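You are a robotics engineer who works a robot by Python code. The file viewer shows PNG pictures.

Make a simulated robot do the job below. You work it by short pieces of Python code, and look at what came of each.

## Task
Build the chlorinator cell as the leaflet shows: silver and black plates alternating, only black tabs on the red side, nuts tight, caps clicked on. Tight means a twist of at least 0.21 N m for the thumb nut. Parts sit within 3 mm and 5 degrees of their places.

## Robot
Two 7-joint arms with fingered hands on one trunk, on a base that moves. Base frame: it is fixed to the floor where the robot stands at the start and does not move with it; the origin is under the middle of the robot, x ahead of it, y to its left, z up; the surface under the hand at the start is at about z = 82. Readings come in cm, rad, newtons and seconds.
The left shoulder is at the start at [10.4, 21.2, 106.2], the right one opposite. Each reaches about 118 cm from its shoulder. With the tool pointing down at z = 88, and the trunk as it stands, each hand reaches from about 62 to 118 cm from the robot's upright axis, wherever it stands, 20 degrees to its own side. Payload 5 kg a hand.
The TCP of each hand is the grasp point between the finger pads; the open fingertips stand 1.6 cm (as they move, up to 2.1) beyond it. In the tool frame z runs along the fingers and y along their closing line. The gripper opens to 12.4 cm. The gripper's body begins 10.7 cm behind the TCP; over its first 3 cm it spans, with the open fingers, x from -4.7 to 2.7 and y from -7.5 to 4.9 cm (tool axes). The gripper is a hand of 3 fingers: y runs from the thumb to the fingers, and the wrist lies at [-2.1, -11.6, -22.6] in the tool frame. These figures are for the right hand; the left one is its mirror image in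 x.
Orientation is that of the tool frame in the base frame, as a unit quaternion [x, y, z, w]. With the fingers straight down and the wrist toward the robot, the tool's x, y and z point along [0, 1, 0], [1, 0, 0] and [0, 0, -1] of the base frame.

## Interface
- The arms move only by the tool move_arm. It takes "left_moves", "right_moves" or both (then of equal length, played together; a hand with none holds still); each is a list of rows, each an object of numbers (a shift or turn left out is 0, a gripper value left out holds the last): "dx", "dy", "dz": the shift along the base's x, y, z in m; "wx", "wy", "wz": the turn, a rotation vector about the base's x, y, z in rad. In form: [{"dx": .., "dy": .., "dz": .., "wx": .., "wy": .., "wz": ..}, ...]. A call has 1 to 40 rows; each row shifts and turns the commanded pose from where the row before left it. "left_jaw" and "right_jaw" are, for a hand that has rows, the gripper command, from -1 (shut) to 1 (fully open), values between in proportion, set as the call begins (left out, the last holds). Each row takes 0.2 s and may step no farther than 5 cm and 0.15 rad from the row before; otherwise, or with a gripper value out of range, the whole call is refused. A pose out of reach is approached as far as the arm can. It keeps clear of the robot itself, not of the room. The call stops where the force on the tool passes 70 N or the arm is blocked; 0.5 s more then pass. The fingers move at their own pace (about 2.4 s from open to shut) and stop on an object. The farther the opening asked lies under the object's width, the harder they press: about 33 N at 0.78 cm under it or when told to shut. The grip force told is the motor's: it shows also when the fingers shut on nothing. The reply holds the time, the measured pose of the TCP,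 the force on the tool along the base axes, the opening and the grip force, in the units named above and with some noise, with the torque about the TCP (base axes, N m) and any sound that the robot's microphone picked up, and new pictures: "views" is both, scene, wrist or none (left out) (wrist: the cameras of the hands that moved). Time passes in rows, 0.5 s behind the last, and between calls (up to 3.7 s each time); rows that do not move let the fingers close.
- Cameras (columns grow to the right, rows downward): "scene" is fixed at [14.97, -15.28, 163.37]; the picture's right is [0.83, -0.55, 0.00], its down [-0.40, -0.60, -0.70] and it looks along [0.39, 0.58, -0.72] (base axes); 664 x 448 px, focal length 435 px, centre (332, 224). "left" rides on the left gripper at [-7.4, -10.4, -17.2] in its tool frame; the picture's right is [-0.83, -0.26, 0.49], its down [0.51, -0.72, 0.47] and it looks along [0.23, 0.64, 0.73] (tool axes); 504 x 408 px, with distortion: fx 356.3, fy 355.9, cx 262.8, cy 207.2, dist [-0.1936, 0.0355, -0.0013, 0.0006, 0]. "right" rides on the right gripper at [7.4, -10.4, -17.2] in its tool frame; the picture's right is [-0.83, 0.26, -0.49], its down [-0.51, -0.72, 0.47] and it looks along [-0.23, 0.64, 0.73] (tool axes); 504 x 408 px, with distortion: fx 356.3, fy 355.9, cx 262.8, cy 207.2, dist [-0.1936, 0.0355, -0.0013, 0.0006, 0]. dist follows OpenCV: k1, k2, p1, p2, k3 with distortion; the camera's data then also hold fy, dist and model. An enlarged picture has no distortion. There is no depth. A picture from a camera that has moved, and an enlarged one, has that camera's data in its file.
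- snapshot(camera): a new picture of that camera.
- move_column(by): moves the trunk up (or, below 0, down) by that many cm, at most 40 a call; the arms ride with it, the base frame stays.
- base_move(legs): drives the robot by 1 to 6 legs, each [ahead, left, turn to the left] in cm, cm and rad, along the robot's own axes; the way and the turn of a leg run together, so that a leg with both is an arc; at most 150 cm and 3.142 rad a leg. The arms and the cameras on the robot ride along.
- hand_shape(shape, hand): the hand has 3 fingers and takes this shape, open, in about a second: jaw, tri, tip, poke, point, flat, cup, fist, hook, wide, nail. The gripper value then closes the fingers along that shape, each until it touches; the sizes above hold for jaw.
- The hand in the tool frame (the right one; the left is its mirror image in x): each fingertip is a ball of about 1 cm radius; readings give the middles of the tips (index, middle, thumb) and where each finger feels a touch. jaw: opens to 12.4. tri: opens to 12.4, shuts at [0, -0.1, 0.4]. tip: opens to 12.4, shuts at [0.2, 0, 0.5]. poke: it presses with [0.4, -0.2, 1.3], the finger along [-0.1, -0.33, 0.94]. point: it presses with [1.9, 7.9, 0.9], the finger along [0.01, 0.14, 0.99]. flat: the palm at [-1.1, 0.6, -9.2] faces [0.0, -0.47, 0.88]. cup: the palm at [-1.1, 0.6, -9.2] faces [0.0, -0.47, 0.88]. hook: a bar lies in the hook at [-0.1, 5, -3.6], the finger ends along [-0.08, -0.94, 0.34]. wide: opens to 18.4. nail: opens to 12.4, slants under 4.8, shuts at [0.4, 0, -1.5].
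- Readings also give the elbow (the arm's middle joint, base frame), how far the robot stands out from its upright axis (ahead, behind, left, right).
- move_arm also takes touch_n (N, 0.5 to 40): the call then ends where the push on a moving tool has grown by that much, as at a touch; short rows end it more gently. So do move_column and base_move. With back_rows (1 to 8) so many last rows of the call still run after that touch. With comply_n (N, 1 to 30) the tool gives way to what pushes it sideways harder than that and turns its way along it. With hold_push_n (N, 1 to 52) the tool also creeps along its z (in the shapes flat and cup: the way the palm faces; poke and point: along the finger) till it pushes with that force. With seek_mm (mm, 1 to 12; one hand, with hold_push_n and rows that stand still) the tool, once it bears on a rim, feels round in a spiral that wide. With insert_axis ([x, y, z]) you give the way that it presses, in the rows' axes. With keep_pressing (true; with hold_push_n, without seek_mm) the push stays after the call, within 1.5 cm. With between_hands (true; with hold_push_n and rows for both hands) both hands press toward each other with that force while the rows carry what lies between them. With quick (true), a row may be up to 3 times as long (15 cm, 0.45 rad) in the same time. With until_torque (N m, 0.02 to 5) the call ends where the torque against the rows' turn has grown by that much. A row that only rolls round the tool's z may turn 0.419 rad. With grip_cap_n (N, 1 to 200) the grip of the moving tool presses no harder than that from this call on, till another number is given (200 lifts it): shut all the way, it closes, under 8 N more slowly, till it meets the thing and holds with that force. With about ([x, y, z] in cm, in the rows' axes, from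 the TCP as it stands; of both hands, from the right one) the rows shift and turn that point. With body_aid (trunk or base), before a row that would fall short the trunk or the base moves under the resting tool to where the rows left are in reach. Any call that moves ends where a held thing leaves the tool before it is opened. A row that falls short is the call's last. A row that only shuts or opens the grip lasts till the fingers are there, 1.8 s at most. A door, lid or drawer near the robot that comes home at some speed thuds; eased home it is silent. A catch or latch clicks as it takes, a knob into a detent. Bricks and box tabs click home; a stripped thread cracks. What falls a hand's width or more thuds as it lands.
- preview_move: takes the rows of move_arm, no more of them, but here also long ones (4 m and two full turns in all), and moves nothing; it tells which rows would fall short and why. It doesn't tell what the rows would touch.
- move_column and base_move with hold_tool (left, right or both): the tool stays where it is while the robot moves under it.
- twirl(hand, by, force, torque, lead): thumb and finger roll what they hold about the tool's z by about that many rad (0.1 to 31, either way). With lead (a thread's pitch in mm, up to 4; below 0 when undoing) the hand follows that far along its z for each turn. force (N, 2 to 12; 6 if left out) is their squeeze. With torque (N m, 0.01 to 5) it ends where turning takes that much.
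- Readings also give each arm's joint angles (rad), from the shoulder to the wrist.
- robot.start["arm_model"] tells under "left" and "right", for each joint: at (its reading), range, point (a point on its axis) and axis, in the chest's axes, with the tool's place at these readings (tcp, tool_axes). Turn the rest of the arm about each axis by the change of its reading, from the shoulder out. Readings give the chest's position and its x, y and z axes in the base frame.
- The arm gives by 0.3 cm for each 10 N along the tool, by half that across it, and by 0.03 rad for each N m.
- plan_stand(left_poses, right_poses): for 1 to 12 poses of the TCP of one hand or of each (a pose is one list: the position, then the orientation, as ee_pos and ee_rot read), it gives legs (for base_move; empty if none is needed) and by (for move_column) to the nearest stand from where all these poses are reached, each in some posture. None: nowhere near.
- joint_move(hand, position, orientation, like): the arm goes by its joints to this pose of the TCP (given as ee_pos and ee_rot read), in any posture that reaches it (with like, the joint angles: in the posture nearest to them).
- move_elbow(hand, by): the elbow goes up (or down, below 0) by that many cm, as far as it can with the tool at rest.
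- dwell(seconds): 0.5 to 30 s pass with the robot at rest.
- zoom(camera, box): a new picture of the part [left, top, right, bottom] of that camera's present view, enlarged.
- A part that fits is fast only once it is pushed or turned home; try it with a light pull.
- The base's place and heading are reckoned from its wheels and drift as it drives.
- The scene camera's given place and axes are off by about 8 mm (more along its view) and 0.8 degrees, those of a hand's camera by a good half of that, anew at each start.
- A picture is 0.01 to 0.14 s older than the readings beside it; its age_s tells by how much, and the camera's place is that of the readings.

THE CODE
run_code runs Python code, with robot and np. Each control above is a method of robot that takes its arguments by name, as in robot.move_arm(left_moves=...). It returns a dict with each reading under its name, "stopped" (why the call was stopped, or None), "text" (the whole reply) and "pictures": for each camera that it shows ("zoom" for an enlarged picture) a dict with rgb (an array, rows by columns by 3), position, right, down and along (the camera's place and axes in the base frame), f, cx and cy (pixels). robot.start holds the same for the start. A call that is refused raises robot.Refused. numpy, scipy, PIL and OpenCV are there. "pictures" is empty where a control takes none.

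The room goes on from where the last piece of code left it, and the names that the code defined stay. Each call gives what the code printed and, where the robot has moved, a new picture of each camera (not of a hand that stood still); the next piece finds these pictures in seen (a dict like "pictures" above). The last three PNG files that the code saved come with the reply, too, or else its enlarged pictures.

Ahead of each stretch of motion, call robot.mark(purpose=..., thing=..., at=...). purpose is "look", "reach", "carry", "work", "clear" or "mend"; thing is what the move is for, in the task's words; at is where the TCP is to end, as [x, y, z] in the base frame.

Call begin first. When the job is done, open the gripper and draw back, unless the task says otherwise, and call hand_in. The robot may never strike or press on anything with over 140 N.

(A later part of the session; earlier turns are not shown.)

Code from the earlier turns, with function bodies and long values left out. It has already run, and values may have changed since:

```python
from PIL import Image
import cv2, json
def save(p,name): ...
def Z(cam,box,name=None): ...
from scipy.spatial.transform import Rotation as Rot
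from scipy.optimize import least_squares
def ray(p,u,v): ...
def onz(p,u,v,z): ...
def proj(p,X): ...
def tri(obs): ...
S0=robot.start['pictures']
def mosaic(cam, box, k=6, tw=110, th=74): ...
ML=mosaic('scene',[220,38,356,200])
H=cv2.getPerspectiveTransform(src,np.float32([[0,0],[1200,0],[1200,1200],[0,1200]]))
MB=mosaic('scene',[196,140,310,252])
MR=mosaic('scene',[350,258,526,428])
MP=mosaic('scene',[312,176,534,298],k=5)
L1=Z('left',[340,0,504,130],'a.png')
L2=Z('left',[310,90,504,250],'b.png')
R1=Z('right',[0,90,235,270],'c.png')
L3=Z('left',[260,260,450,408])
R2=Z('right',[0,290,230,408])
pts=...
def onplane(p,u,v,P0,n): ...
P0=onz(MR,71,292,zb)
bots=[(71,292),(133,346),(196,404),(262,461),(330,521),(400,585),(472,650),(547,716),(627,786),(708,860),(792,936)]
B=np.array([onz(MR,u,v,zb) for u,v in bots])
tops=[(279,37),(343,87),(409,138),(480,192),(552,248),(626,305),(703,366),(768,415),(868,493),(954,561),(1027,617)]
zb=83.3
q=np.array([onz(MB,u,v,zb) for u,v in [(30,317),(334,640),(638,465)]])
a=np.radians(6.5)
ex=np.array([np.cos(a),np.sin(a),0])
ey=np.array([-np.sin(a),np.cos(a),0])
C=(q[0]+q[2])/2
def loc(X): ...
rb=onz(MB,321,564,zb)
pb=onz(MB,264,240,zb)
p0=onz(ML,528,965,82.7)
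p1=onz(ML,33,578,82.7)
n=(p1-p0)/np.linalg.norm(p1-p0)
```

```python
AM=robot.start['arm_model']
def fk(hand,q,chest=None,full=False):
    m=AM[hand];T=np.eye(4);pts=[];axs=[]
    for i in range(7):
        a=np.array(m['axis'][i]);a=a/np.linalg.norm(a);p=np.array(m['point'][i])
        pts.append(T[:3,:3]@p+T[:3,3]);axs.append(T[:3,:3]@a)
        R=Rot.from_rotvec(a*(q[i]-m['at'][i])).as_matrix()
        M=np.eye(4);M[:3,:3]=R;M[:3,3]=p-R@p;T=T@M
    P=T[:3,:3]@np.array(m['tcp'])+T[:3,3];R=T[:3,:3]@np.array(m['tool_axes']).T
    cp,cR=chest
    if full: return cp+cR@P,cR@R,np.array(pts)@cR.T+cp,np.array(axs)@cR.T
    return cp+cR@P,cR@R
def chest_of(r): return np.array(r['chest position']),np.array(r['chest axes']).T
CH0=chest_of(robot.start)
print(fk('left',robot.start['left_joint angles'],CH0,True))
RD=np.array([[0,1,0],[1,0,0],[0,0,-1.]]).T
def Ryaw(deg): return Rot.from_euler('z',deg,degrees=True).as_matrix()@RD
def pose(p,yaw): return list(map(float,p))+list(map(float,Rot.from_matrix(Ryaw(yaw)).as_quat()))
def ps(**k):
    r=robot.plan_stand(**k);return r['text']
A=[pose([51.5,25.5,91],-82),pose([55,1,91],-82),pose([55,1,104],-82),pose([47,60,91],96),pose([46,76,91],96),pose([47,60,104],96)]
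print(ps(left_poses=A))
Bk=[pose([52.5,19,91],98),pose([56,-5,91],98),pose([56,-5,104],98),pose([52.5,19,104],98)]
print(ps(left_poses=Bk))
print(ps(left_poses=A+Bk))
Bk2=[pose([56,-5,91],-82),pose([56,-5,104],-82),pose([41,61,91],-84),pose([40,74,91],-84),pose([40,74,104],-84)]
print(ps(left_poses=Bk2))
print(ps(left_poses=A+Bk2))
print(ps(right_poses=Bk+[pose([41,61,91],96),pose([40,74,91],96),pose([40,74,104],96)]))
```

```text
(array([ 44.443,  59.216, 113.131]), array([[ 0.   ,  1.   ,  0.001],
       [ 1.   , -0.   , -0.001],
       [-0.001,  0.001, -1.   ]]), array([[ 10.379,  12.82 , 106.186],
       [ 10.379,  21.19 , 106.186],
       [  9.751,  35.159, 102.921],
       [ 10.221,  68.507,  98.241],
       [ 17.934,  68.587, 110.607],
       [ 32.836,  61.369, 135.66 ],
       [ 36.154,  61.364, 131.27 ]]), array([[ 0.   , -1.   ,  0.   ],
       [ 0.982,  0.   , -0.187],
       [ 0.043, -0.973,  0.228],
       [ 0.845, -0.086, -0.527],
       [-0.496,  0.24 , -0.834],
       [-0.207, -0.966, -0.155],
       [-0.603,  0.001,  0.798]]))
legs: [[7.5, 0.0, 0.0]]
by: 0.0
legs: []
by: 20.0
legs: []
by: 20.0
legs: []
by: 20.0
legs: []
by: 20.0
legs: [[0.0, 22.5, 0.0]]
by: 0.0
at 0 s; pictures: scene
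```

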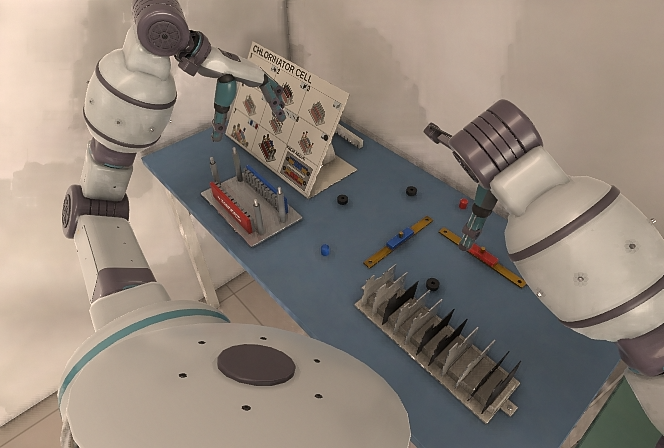

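```python
def ik(hand,P,R,chest,q0,w=0.0,elb=None):
    rng=np.array(AM[hand]['range'])
    def f(q):
        p,r,pts,_=fk(hand,q,chest,True)
        e=[(p-P),30*Rot.from_matrix(r@R.T).as_rotvec()]
        mid=rng.mean(1);half=(rng[:,1]-rng[:,0])/2
        e.append(0.05*((q-mid)/half)**3)
        return np.concatenate(e)
    s=least_squares(f,np.clip(q0,rng[:,0]+1e-3,rng[:,1]-1e-3),bounds=(rng[:,0],rng[:,1]),max_nfev=100)
    p,r,pts,_=fk(hand,s.x,chest,True)
    return s.x,np.linalg.norm(s.fun[:6]),pts[3],np.minimum(s.x-rng[:,0],rng[:,1]-s.x).min()
qL=np.array(robot.start['left_joint angles'])
for dz in [15,20,28]:
    ch=(CH0[0]+[0,0,dz],CH0[1]);print('dz',dz)
    for p,y in [([51.5,25.5,91],-82),([55,1,91],-82),([55,1,104],-82),([47,60,91],96),([46,76,91],96),([47,60,104],96),([52.5,19,91],98),([56,-5,91],98),([56,-5,104],98),([41,61,91],-84),([40,74,104],-84),([41,57,104],6),([47,79,95],6),([84,80,85],6),([84,80,85],186),([90,30,84],6)]:
        q,e,el,mg=ik('left',np.array(p,float),Ryaw(y),ch,qL);print(p,y,q.round(2),'err %.2f'%e,el.round(0),'mg %.2f'%mg)
```

```text
dz 15
[51.5, 25.5, 91] -82 [ 1.23  1.35 -0.68  2.28  1.77 -1.09 -0.69] err 0.00 [ 20.  67. 112.] mg 0.24
[55, 1, 91] -82 [ 1.75  0.83 -1.23  2.24  1.38 -1.11 -0.11] err 0.00 [ 42.  54. 107.] mg 0.27
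[55, 1, 104] -82 [-0.43  2.33  1.14  2.25  1.89 -0.68 -0.15] err 0.00 [ 42.  54. 137.] mg 0.24
[47, 60, 91] 96 [-0.42  1.41  0.92  2.27  0.89 -1.9   2.17] err 0.00 [  7.  69. 117.] mg 0.11
[46, 76, 91] 96 [-0.08  1.17  0.82  2.    0.67 -1.84  1.66] err 0.00 [  1.  66. 107.] mg 0.17
[47, 60, 104] 96 [-1.15  1.42  1.92  2.28  1.13 -2.01  2.1 ] err 0.13 [  7.  69. 123.] mg 0.00
[52.5, 19, 91] 98 [ 2.24  0.83 -1.76  2.25  1.48 -2.01  3.  ] err 5.76 [ 45.  54. 121.] mg 0.00
[56, -5, 91] 98 [-1.1   2.57  1.64  2.09  1.45 -1.99  3.  ] err 14.96 [ 52.  44. 114.] mg 0.00
[56, -5, 104] 98 [-0.63  2.57  1.45  2.09  1.84 -1.85  3.  ] err 14.81 [ 51.  44. 133.] mg 0.00
[41, 61, 91] -84 [-0.36  1.17  1.06  1.86  2.02 -1.59 -1.5 ] err 0.00 [ -2.  67. 111.] mg 0.41
[40, 74, 104] -84 [-0.48  1.29  1.4   1.52  2.1  -1.9  -1.61] err 0.00 [  2.  68. 116.] mg 0.10
[41, 57, 104] 6 [-0.34  0.95  1.41  2.36  1.38 -1.41  0.27] err 0.00 [-10.  62. 107.] mg 0.15
[47, 79, 95] 6 [ 0.01  0.99  1.09  1.77  1.31 -1.35 -0.22] err 0.00 [ -2.  63. 101.] mg 0.66
[84, 80, 85] 6 [ 1.55  1.04 -0.59  0.83  1.28 -1.   -0.33] err 0.00 [ 32.  61. 107.] mg 0.80
[84, 80, 85] 186 [ 2.14  0.9  -1.74  0.72  1.57 -1.79 -3.  ] err 14.37 [ 43.  56. 118.] mg 0.00
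[90, 30, 84] 6 [-0.71  2.35  0.93  1.57  1.04 -0.73  1.24] err 0.00 [ 46.  53. 127.] mg 0.22
dz 20
[51.5, 25.5, 91] -82 [ 1.11  1.32 -0.67  2.25  1.69 -1.05 -0.73] err 0.00 [ 19.  67. 115.] mg 0.27
[55, 1, 91] -82 [ 1.57  0.8  -1.14  2.22  1.29 -1.14 -0.17] err 0.00 [ 40.  53. 106.] mg 0.30
[55, 1, 104] -82 [ 1.89  0.83 -1.19  2.26  1.52 -1.17 -0.06] err 0.00 [ 44.  54. 116.] mg 0.25
[47, 60, 91] 96 [-0.32  1.41  0.71  2.24  0.83 -1.83  2.22] err 0.00 [  8.  69. 121.] mg 0.18
[46, 76, 91] 96 [ 0.07  1.07  0.66  1.98  0.54 -1.82  1.61] err 0.00 [  1.  64. 107.] mg 0.19
[47, 60, 104] 96 [-0.59  1.42  1.28  2.29  1.01 -2.01  2.11] err 0.00 [  7.  69. 124.] mg 0.00
[52.5, 19, 91] 98 [ 2.09  0.83 -1.72  2.23  1.35 -2.01  3.  ] err 5.60 [ 45.  54. 121.] mg 0.00
[56, -5, 91] 98 [-1.15  2.57  1.59  2.08  1.38 -1.94  3.  ] err 14.82 [ 51.  44. 117.] mg 0.00
[56, -5, 104] 98 [-0.78  2.57  1.49  2.09  1.71 -1.88  3.  ] err 14.99 [ 52.  44. 132.] mg 0.00
[41, 61, 91] -84 [-0.33  1.17  0.93  1.83  1.98 -1.53 -1.55] err 0.00 [ -2.  66. 115.] mg 0.48
[40, 74, 104] -84 [-0.46  1.26  1.29  1.53  2.08 -1.83 -1.67] err 0.00 [  1.  68. 120.] mg 0.17
[41, 57, 104] 6 [-0.32  0.89  1.29  2.37  1.29 -1.34  0.24] err 0.00 [-12.  61. 110.] mg 0.14
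[47, 79, 95] 6 [ 0.08  0.93  1.    1.76  1.24 -1.32 -0.27] err 0.00 [ -2.  61. 103.] mg 0.69
[84, 80, 85] 6 [ 1.48  0.98 -0.49  0.77  1.23 -0.96 -0.4 ] err 0.00 [ 33.  60. 110.] mg 0.73
[84, 80, 85] 186 [ 2.07  0.88 -1.74  0.71  1.57 -1.72 -3.  ] err 14.68 [ 43.  56. 121.] mg 0.00
[90, 30, 84] 6 [ 1.64  0.82 -1.12  1.53  0.72 -1.1   0.85] err 0.00 [ 40.  54. 108.] mg 0.91
dz 28
[51.5, 25.5, 91] -82 [ 0.82  1.16 -0.46  2.18  1.53 -1.11 -0.8 ] err 0.00 [ 17.  64. 114.] mg 0.34
[55, 1, 91] -82 [ 1.46  0.79 -1.18  2.15  1.19 -1.05 -0.25] err 0.00 [ 37.  53. 110.] mg 0.37
[55, 1, 104] -82 [ 1.75  0.83 -1.23  2.24  1.38 -1.11 -0.11] err 0.00 [ 42.  54. 120.] mg 0.27
[47, 60, 91] 96 [-0.02  1.42  0.25  2.17  0.73 -1.72  2.29] err 0.00 [  9.  69. 127.] mg 0.29
[46, 76, 91] 96 [-0.01  1.12  0.53  1.91  0.54 -1.65  1.76] err 0.00 [  1.  65. 117.] mg 0.36
[47, 60, 104] 96 [-0.42  1.41  0.92  2.27  0.89 -1.9   2.17] err 0.00 [  7.  69. 130.] mg 0.11
[52.5, 19, 91] 98 [ 1.85  0.81 -1.65  2.17  1.15 -2.01  3.  ] err 4.74 [ 43.  53. 121.] mg 0.00
[56, -5, 91] 98 [ 1.94  0.24 -1.7   1.71  1.35 -2.01  3.  ] err 8.95 [ 56.  29. 121.] mg 0.00
[56, -5, 104] 98 [-1.1   2.57  1.64  2.09  1.45 -1.99  3.  ] err 14.96 [ 52.  44. 127.] mg 0.00
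[41, 61, 91] -84 [-0.12  1.1   0.68  1.77  1.86 -1.51 -1.61] err 0.00 [ -1.  65. 118.] mg 0.49
[40, 74, 104] -84 [-0.4   1.24  1.09  1.52  2.04 -1.72 -1.76] err 0.00 [  1.  68. 127.] mg 0.29
[41, 57, 104] 6 [-0.23  0.79  1.07  2.36  1.14 -1.27  0.17] err 0.00 [-13.  57. 113.] mg 0.16
[47, 79, 95] 6 [ 0.12  0.85  0.9   1.71  1.19 -1.23 -0.34] err 0.00 [ -3.  59. 108.] mg 0.78
[84, 80, 85] 6 [ 1.44  0.84 -0.29  0.6   1.11 -0.91 -0.56] err 0.00 [ 36.  56. 114.] mg 0.56
[84, 80, 85] 186 [ 1.98  0.85 -1.75  0.67  1.57 -1.61 -3.  ] err 15.49 [ 43.  55. 125.] mg 0.00
[90, 30, 84] 6 [ 1.37  0.67 -0.79  1.44  0.54 -1.1   0.68] err 0.00 [ 38.  49. 106.] mg 0.91
at 0 s; pictures: none, as the robot has not moved
```

```python
MC=mosaic('scene',[296,96,406,200]); save(MC,'a.png')
robot.mark(purpose='reach',thing='first black plate (raise the trunk for reach)',at=[44.5,59.1,138])
r=robot.move_column(by=25);print(r['text'])
```

```text
t: 3.6
left_ee_pos: [44.66, 59.21, 137.91]
left_ee_rot: [0.708, 0.706, -0.001, 0.0]
left_contact_force: [-0.4, 1.0, 0.1]
left_torque: [-0.01, 0.0, 0.01]
left_opening: 12.36
left_finger_force: 0.1
left_shape: jaw
left_fingertips: [[-0.87, 7.07, 0.39], [1.61, 7.09, 0.5], [-0.02, -7.17, 0.17]]
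left_joint angles: [0.553, 1.354, 0.752, 1.963, 1.501, -1.923, 0.257]
left_elbow: [9.12, 68.34, 123.71]
right_ee_pos: [67.66, 12.13, 134.77]
right_ee_rot: [0.708, 0.707, -0.002, -0.002]
right_contact_force: [0.2, -0.1, -0.5]
right_torque: [-0.03, 0.02, -0.02]
right_opening: 12.36
right_finger_force: 0.0
right_shape: jaw
right_fingertips: [[0.93, 7.1, 0.41], [-1.63, 7.15, 0.46], [-0.03, -7.27, 0.21]]
right_joint angles: [1.934, 0.192, -1.005, 1.724, 0.962, -2.009, 1.211]
right_elbow: [52.42, -27.25, 133.58]
trunk travel left (down, up): [-50.0, 6.3]
robot x, y, heading: [-0.18, 0.18, -0.001]
stands out: [77.3, 26.0, 76.2, 35.4]
chest position: [3.29, 0.02, 131.56]
chest axes: [[0.9397, -0.0002, -0.342], [0.0001, 1.0, -0.0001], [0.342, 0.0001, 0.9397]]
at 4 s; pictures: scene, right, left, a.png
```

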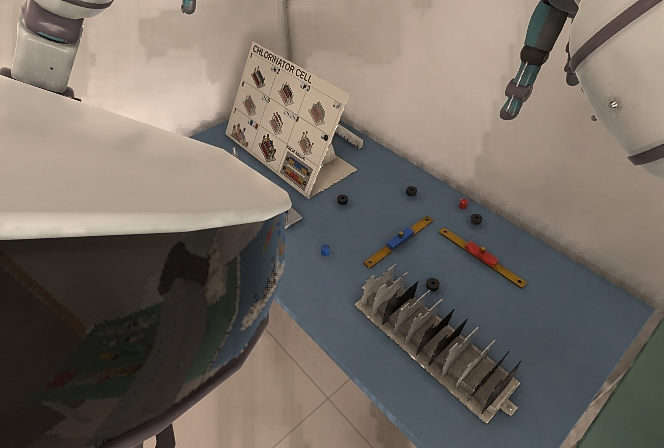

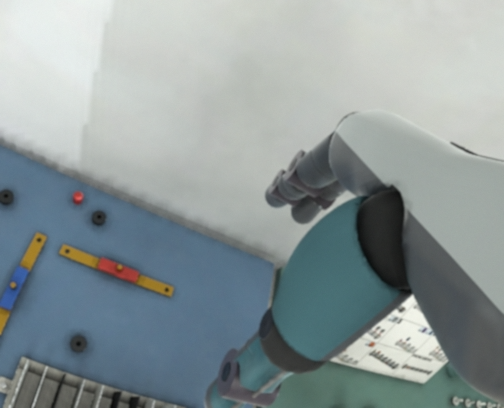

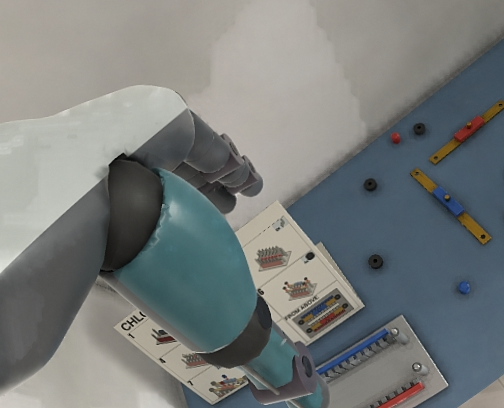

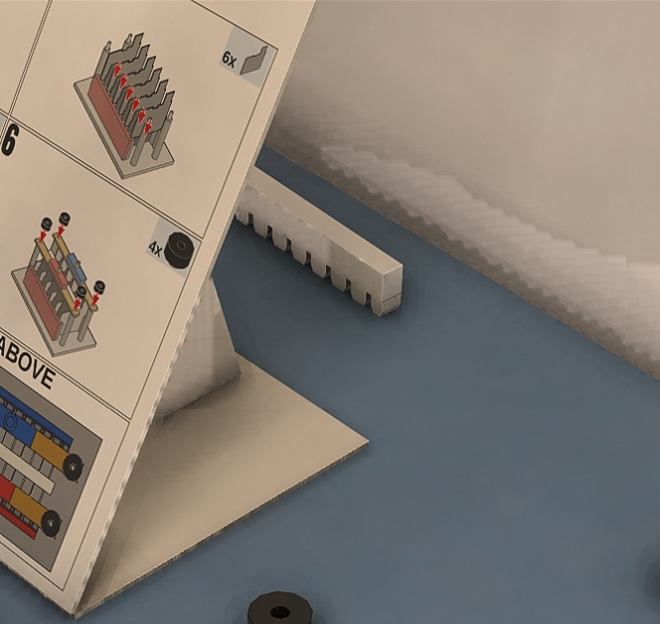

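```python
R_up=r
ML2=mosaic('scene',[220,38,356,200])
Image.fromarray(cv2.warpPerspective(ML2['rgb'],H,(1200,1200),flags=cv2.INTER_CUBIC)).save('a.png')
def hmos(cam,box,k=4,tw=None,base=None):
    # undistorted pinhole mosaic of a hand camera; box in raw pixels
    l,t,r_,b=box
    tw=int(504/k);th=int(408/k)
    zs=[]
    xs=np.linspace(l,max(l,r_-tw),max(1,int(np.ceil((r_-l-tw)/(tw*0.85)))+1))
    ys=np.linspace(t,max(t,b-th),max(1,int(np.ceil((b-t-th)/(th*0.85)))+1))
    for y in ys:
        for x in xs:
            x0=int(min(x,504-tw));y0=int(min(y,408-th))
            zs.append(Z(cam,[x0,y0,x0+tw,y0+th]))
    F=356.3*k
    x0=min(-z['cx']/z['f'] for z in zs);x1=max((504-z['cx'])/z['f'] for z in zs)
    y0=min(-z['cy']/z['f'] for z in zs);y1=max((408-z['cy'])/z['f'] for z in zs)
    W,Hh=int((x1-x0)*F),int((y1-y0)*F)
    P={k_:np.mean([np.array(z[k_],float) for z in zs],0) for k_ in ['position','right','down','along']}
    P.update(f=F,cx=-x0*F,cy=-y0*F,cam=cam)
    out=np.zeros((Hh,W,3),np.uint8)
    for z in zs:
        s=F/z['f']
        M=np.array([[s,0,P['cx']-s*z['cx']],[0,s,P['cy']-s*z['cy']]])
        w=cv2.warpAffine(z['rgb'],M,(W,Hh),flags=cv2.INTER_CUBIC)
        m=cv2.warpAffine(np.ones(z['rgb'].shape[:2],np.uint8),M,(W,Hh),flags=cv2.INTER_NEAREST)
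        m=cv2.erode(m,np.ones((5,5)))>0
        out[m]=w[m]
    P['rgb']=out;P['spread']=np.std([z['position'] for z in zs],0),np.std([z['along'] for z in zs],0)
    return P
za=Z('left',[380,100,500,200]);zb_=Z('left',[380,200,500,300])
print({k:v for k,v in za.items() if k!='rgb'});print({k:v for k,v in zb_.items() if k!='rgb'})
LU=hmos('left',[320,90,504,408],k=4);save(LU,'b.png');print(LU['spread'],LU['rgb'].shape)
RU=hmos('right',[0,180,190,408],k=4);save(RU,'c.png')
```

```text
{'position': array([ 34.28,  52.04, 155.11]), 'right': array([-0.264, -0.831, -0.49 ]), 'down': array([-0.721,  0.507, -0.472]), 'along': array([ 0.64 ,  0.23 , -0.733]), 'f': 1217.0, 'cx': -409.1, 'cy': 422.7, 'age_s': 0.09}
{'position': array([ 34.28,  52.04, 155.11]), 'right': array([-0.264, -0.831, -0.49 ]), 'down': array([-0.721,  0.507, -0.472]), 'along': array([ 0.64 ,  0.23 , -0.733]), 'f': 1224.8, 'cx': -411.8, 'cy': 37.2, 'age_s': 0.09}
(array([0., 0., 0.]), array([0., 0., 0.])) (1529, 958, 3)
at 4 s; pictures: a.png, b.png, c.png
```

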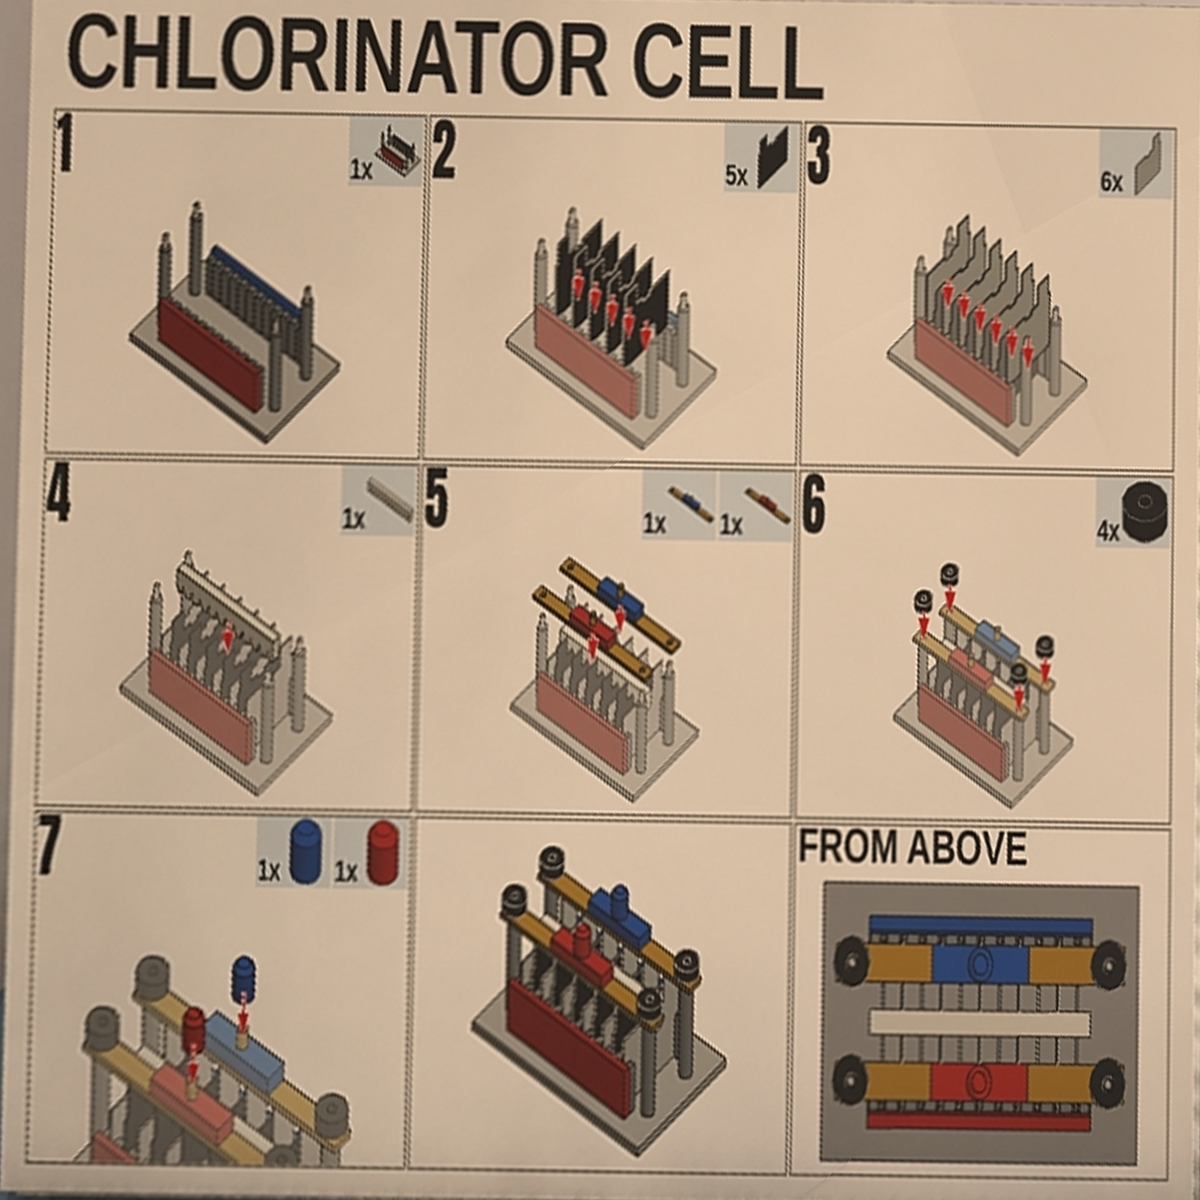

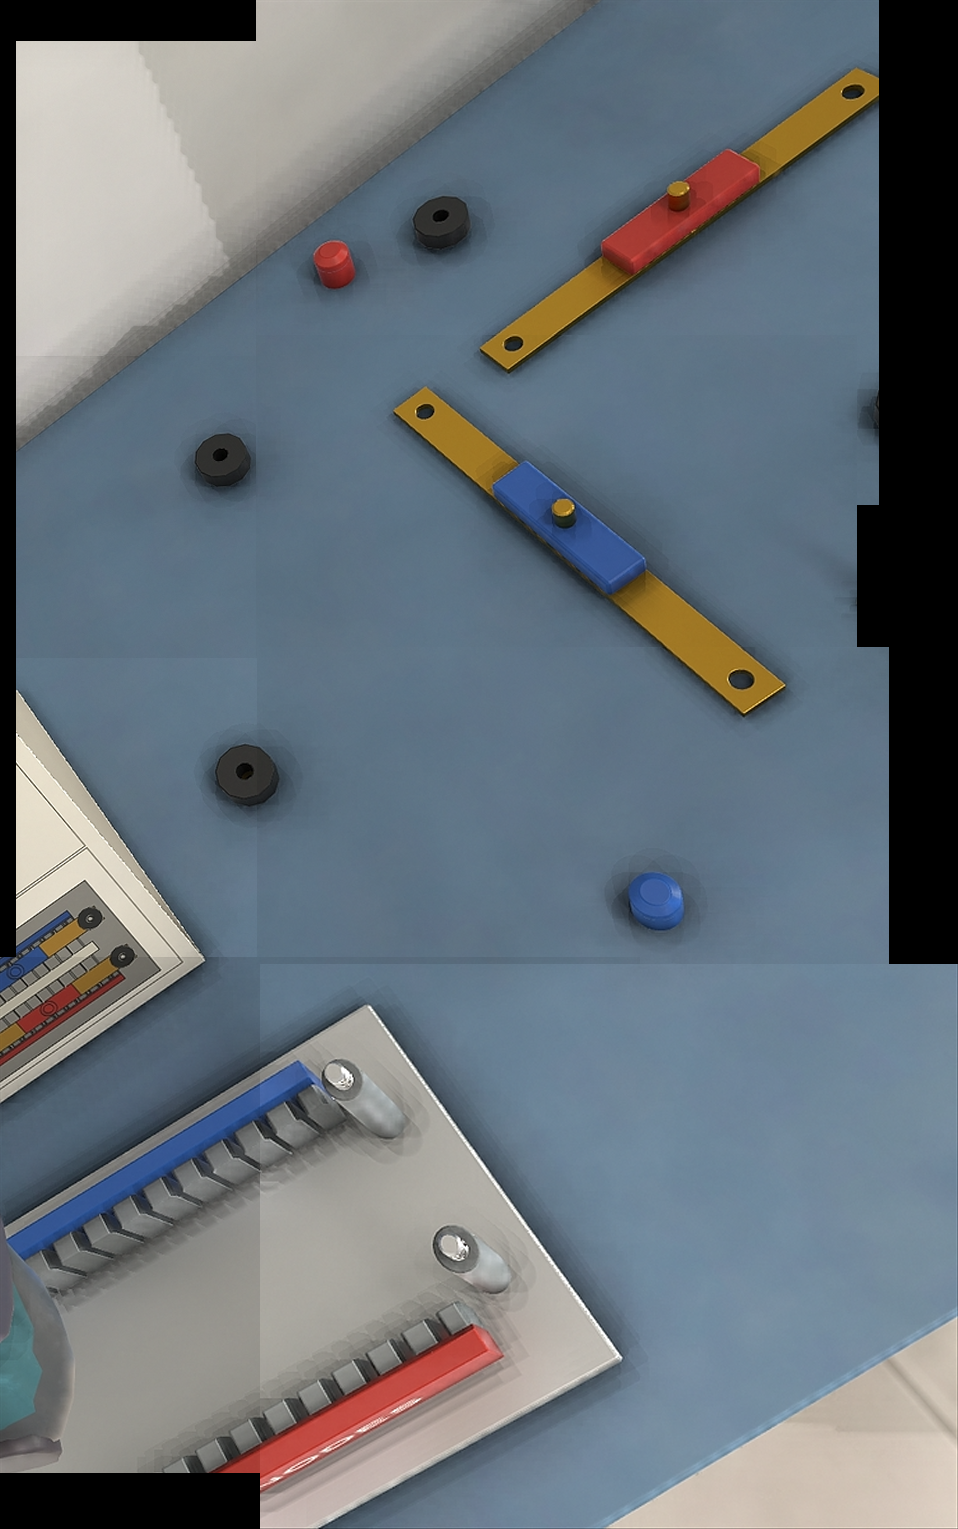

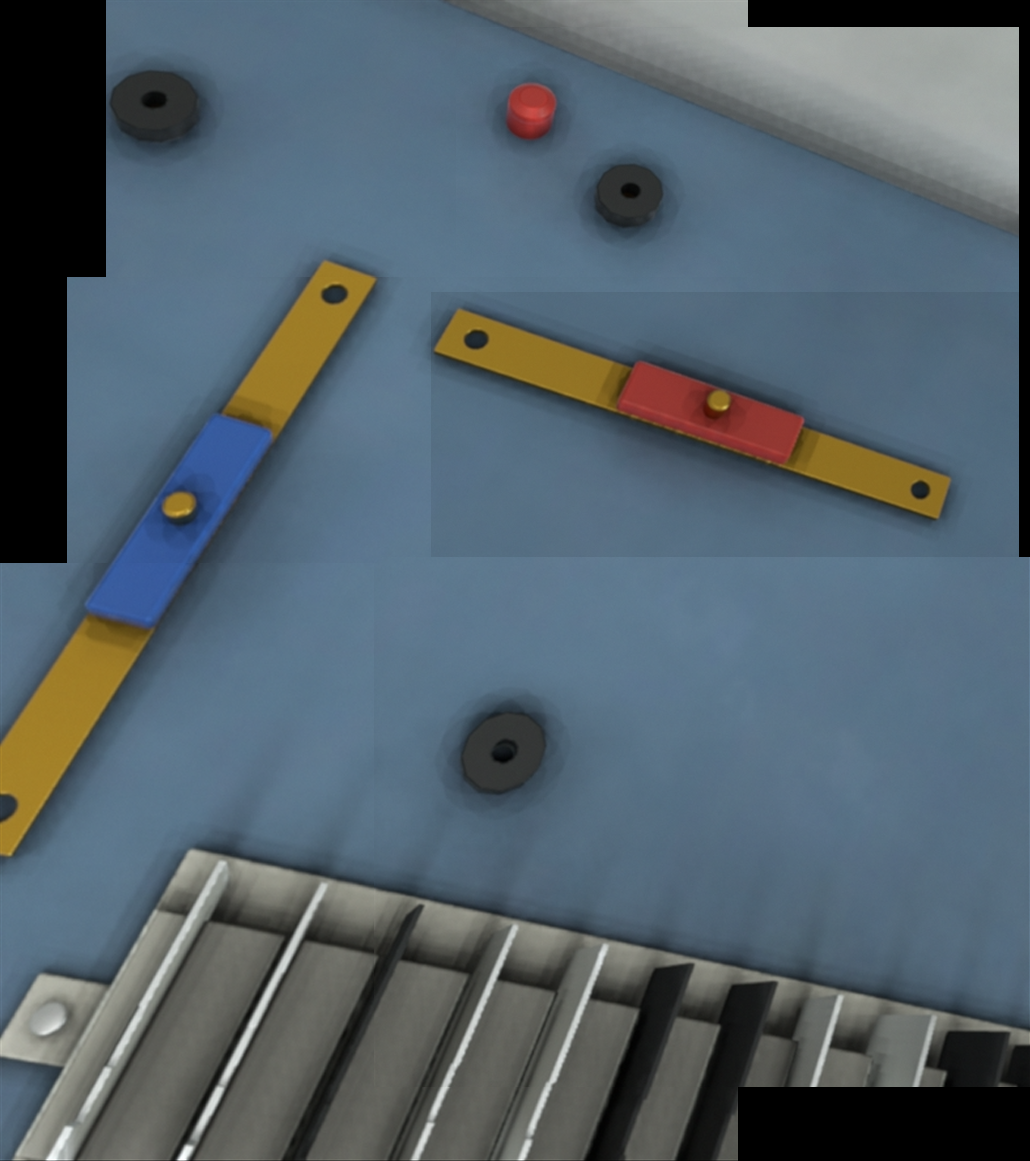

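```python
import time
CMD={}
LAST={'r':R_up}
def rd(r,h): return np.array(r[h+'_ee_pos'],float),Rot.from_quat(r[h+'_ee_rot']).as_matrix()
CMD['left']=[np.array([44.58,59.18,137.98]),Ryaw(0)]
CMD['right']=[np.array([67.7,12.1,134.8]),Ryaw(0)]
def path_rows(P0,R0,wps,vmax=4.5,wmax=0.135,n=None,ease=True,blend=0.0):
    # wps: list of (P,R); one smooth timed path, corners blended by 'blend' cm
    Ps=[np.array(P0,float)]+[np.array(w[0],float) for w in wps];Rs=[R0]+[w[1] for w in wps]
    dp=[];dr=[]
    for i in range(len(wps)):
        d=Ps[i+1]-Ps[i];rv=Rot.from_matrix(Rs[i+1]@Rs[i].T).as_rotvec()
        T=max(np.linalg.norm(d)/vmax,np.linalg.norm(rv)/wmax,1e-3);m=max(2,int(T*40))
        for j in range(m):
            dp.append(Ps[i]+d*j/m);dr.append((Rot.from_rotvec(rv*j/m)*Rot.from_matrix(Rs[i])).as_quat())
    dp.append(Ps[-1]);dr.append(Rot.from_matrix(Rs[-1]).as_quat())
    dp=np.array(dp);dr=np.array(dr)
    for i in range(1,len(dr)):
        if dr[i]@dr[i-1]<0: dr[i]*=-1
    if blend>0:
        k=int(blend/vmax*40);N=len(dp);sp=dp.copy();sr=dr.copy()
        for i in range(N):
            kk=min(k,i,N-1-i);sp[i]=dp[i-kk:i+kk+1].mean(0);sr[i]=dr[i-kk:i+kk+1].mean(0)
        dp,dr=sp,sr
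    RR=Rot.from_quat(dr)
    cost=np.maximum(np.linalg.norm(np.diff(dp,axis=0),axis=1)/vmax,(RR[1:]*RR[:-1].inv()).magnitude()/wmax)+1e-9
    s=np.concatenate([[0],np.cumsum(cost)]);T=s[-1]
    if n is None: n=int(np.ceil(T))+(2 if ease and T>1.0 else (1 if ease and T>0.3 else 0))
    n=max(n,1)
    w=np.ones(n)
    if ease and n>=4: w[0]=w[-1]=0.35;w[1]=w[-2]=0.75
    elif ease and n==3: w[0]=w[-1]=0.6
    u=np.concatenate([[0],np.cumsum(w)])/w.sum()*T
    PP=np.stack([np.interp(u,s,dp[:,k]) for k in range(3)],1);QQ=Rot.from_quat(np.stack([np.interp(u,s,dr[:,k]) for k in range(4)],1))
    rows=[]
    for i in range(n):
        d=(PP[i+1]-PP[i])/100;rv=(QQ[i+1]*QQ[i].inv()).as_rotvec()
        rows.append(dict(dx=float(d[0]),dy=float(d[1]),dz=float(d[2]),wx=float(rv[0]),wy=float(rv[1]),wz=float(rv[2])))
    return rows
def brief(r,h='left'):
    p,R=rd(r,h);e=Rot.from_matrix(R@RD.T).as_euler('xyz',degrees=True)
    print(h,'t',r['t'],'pos',p,'rpy',e.round(2),'cmd',CMD[h][0],'F',r[h+'_contact_force'],'T',r[h+'_torque'],'open',r[h+'_opening'],'gf',r[h+'_finger_force'],'stopped',r['stopped'])
    known=('t:','left_','right_','trunk travel','robot x','stands out','chest ')
    for ln in r['text'].split('\n'):
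        if not ln.startswith(known) or 'touch' in ln.split(':')[0] or 'feel' in ln: print('   >>',ln)
def go(wps,h='left',jaw=None,hold=0,vmax=4.5,wmax=0.135,n=None,ease=True,blend=0.0,quiet=False,**kw):
    rows=path_rows(*CMD[h],wps,vmax,wmax,n,ease,blend)+[{}]*hold
    rows=[(x if x else dict(dx=0.0)) for x in rows]
    a={h+'_moves':rows}
    if jaw is not None: a[h+'_jaw']=jaw
    r=robot.move_arm(**a,**kw);LAST['r']=r
    if r['stopped']: CMD[h]=list(rd(r,h))
    else: CMD[h]=[np.array(wps[-1][0],float),wps[-1][1]]
    if not quiet or r['stopped']: brief(r,h)
    return r
def prev(wps,h='left',**k):
    print(robot.preview_move(**{h+'_moves':path_rows(*CMD[h],wps,**k)})['text'])
def jawv(cm,full=12.4): return float(np.clip(2*cm/full-1,-1,1))
wl=[([50,34,116],Ryaw(-55))];wr=[([60,-26,132],Ryaw(0))]
prev(wl+[([52.5,19,102],Ryaw(-82))]);prev(wr,'right')
```

```text
every row is in reach
left fingertips at the last pose, as now bent (base frame): [[52.5, 11.9, 101.7], [55.0, 12.2, 101.6], [51.4, 26.1, 101.9]]
every row is in reach
right fingertips at the last pose, as now bent (base frame): [[67.0, -25.2, 131.7], [67.1, -27.7, 131.6], [52.7, -26.1, 131.9]]
at 4 s; pictures: scene
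```

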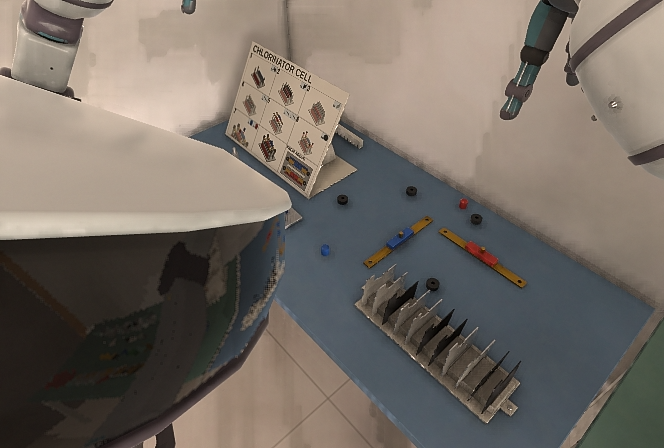

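```python
robot.mark(purpose='reach',thing='first black plate',at=[52.5,19,91])
r=robot.hand_shape(shape='tip',hand='left');print(r['left_fingertips'],r['left_opening'])
wl=[(np.array([51,30,112.]),Ryaw(-60))]
lr=path_rows(*CMD['left'],wl);rr=path_rows(*CMD['right'],wr,n=len(lr))
r=robot.move_arm(left_moves=lr,right_moves=rr,left_jaw=jawv(1.2));LAST['r']=r
CMD['left']=list(wl[-1]);CMD['right']=[np.array(wr[-1][0],float),wr[-1][1]]
print(r['text'])
```

```text
[[-0.15, 7.14, 0.34], [1.27, -0.44, -5.13], [-0.02, -7.17, 0.17]] 11.6
t: 7.6
left_ee_pos: [50.99, 29.97, 112.03]
left_ee_rot: [0.965, 0.261, -0.001, -0.002]
left_contact_force: [0.2, 0.7, 0.4]
left_torque: [0.0, 0.0, -0.01]
left_opening: 1.26
left_finger_force: 0.0
left_shape: tip
left_fingertips: [[-0.31, 0.95, 0.33], [1.26, -0.43, -5.71], [0.01, -1.53, 0.28]]
left_joint angles: [0.728, 1.164, -0.103, 2.239, 1.63, -1.426, -0.274]
left_elbow: [15.44, 65.03, 114.87]
right_ee_pos: [60.08, -26.1, 132.05]
right_ee_rot: [0.708, 0.707, -0.001, -0.001]
right_contact_force: [-0.8, -0.5, 0.3]
right_torque: [0.02, -0.01, -0.02]
right_opening: 12.36
right_finger_force: 0.0
right_shape: jaw
right_fingertips: [[0.93, 7.1, 0.41], [-1.63, 7.15, 0.46], [-0.03, -7.27, 0.21]]
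right_joint angles: [2.04, 1.124, -1.15, 2.157, 1.367, -1.648, 0.977]
right_elbow: [28.06, -63.0, 135.81]
left joints allow a turn about the tool's z of: [3.142, -1.222]
right joints allow a turn about the tool's z of: [2.269, -3.665]
trunk travel left (down, up): [-50.0, 6.3]
robot x, y, heading: [-0.19, 0.18, -0.001]
stands out: [69.6, 26.0, 74.5, 71.7]
chest position: [2.91, -0.0, 132.03]
chest axes: [[0.9432, 0.0001, -0.3323], [-0.0001, 1.0, -0.0001], [0.3323, 0.0001, 0.9432]]
at 8 s; pictures: scene, right, left
```

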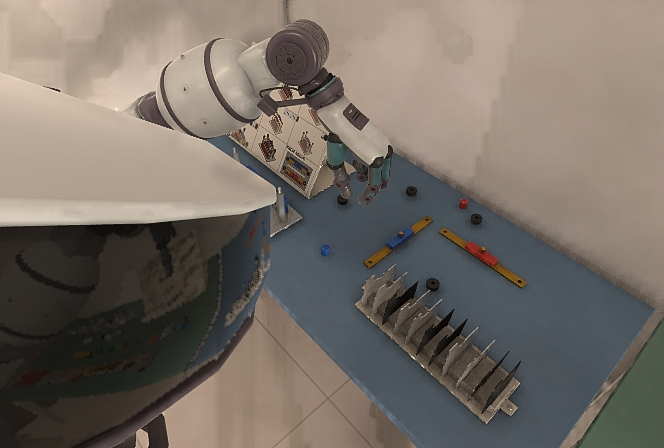

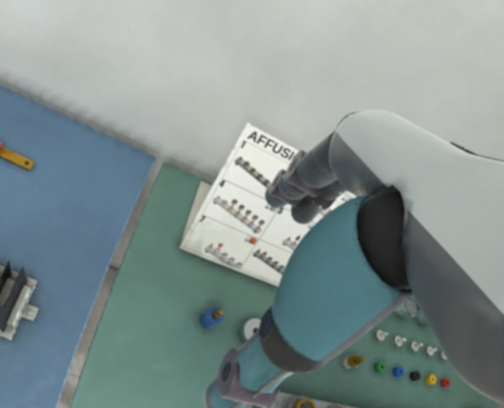

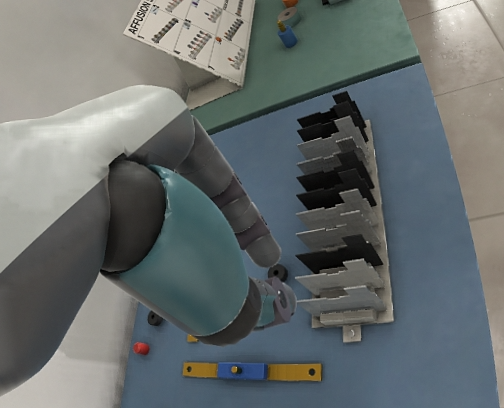

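```python
R_a=r
LA=hmos('left',[255,85,410,350],k=4);save(LA,'a.png')
LA2=hmos('left',[125,305,330,408],k=4);save(LA2,'b.png')
SA=Z('scene',[310,140,420,214],'c.png')
```

```text
at 8 s; pictures: a.png, b.png, c.png
```

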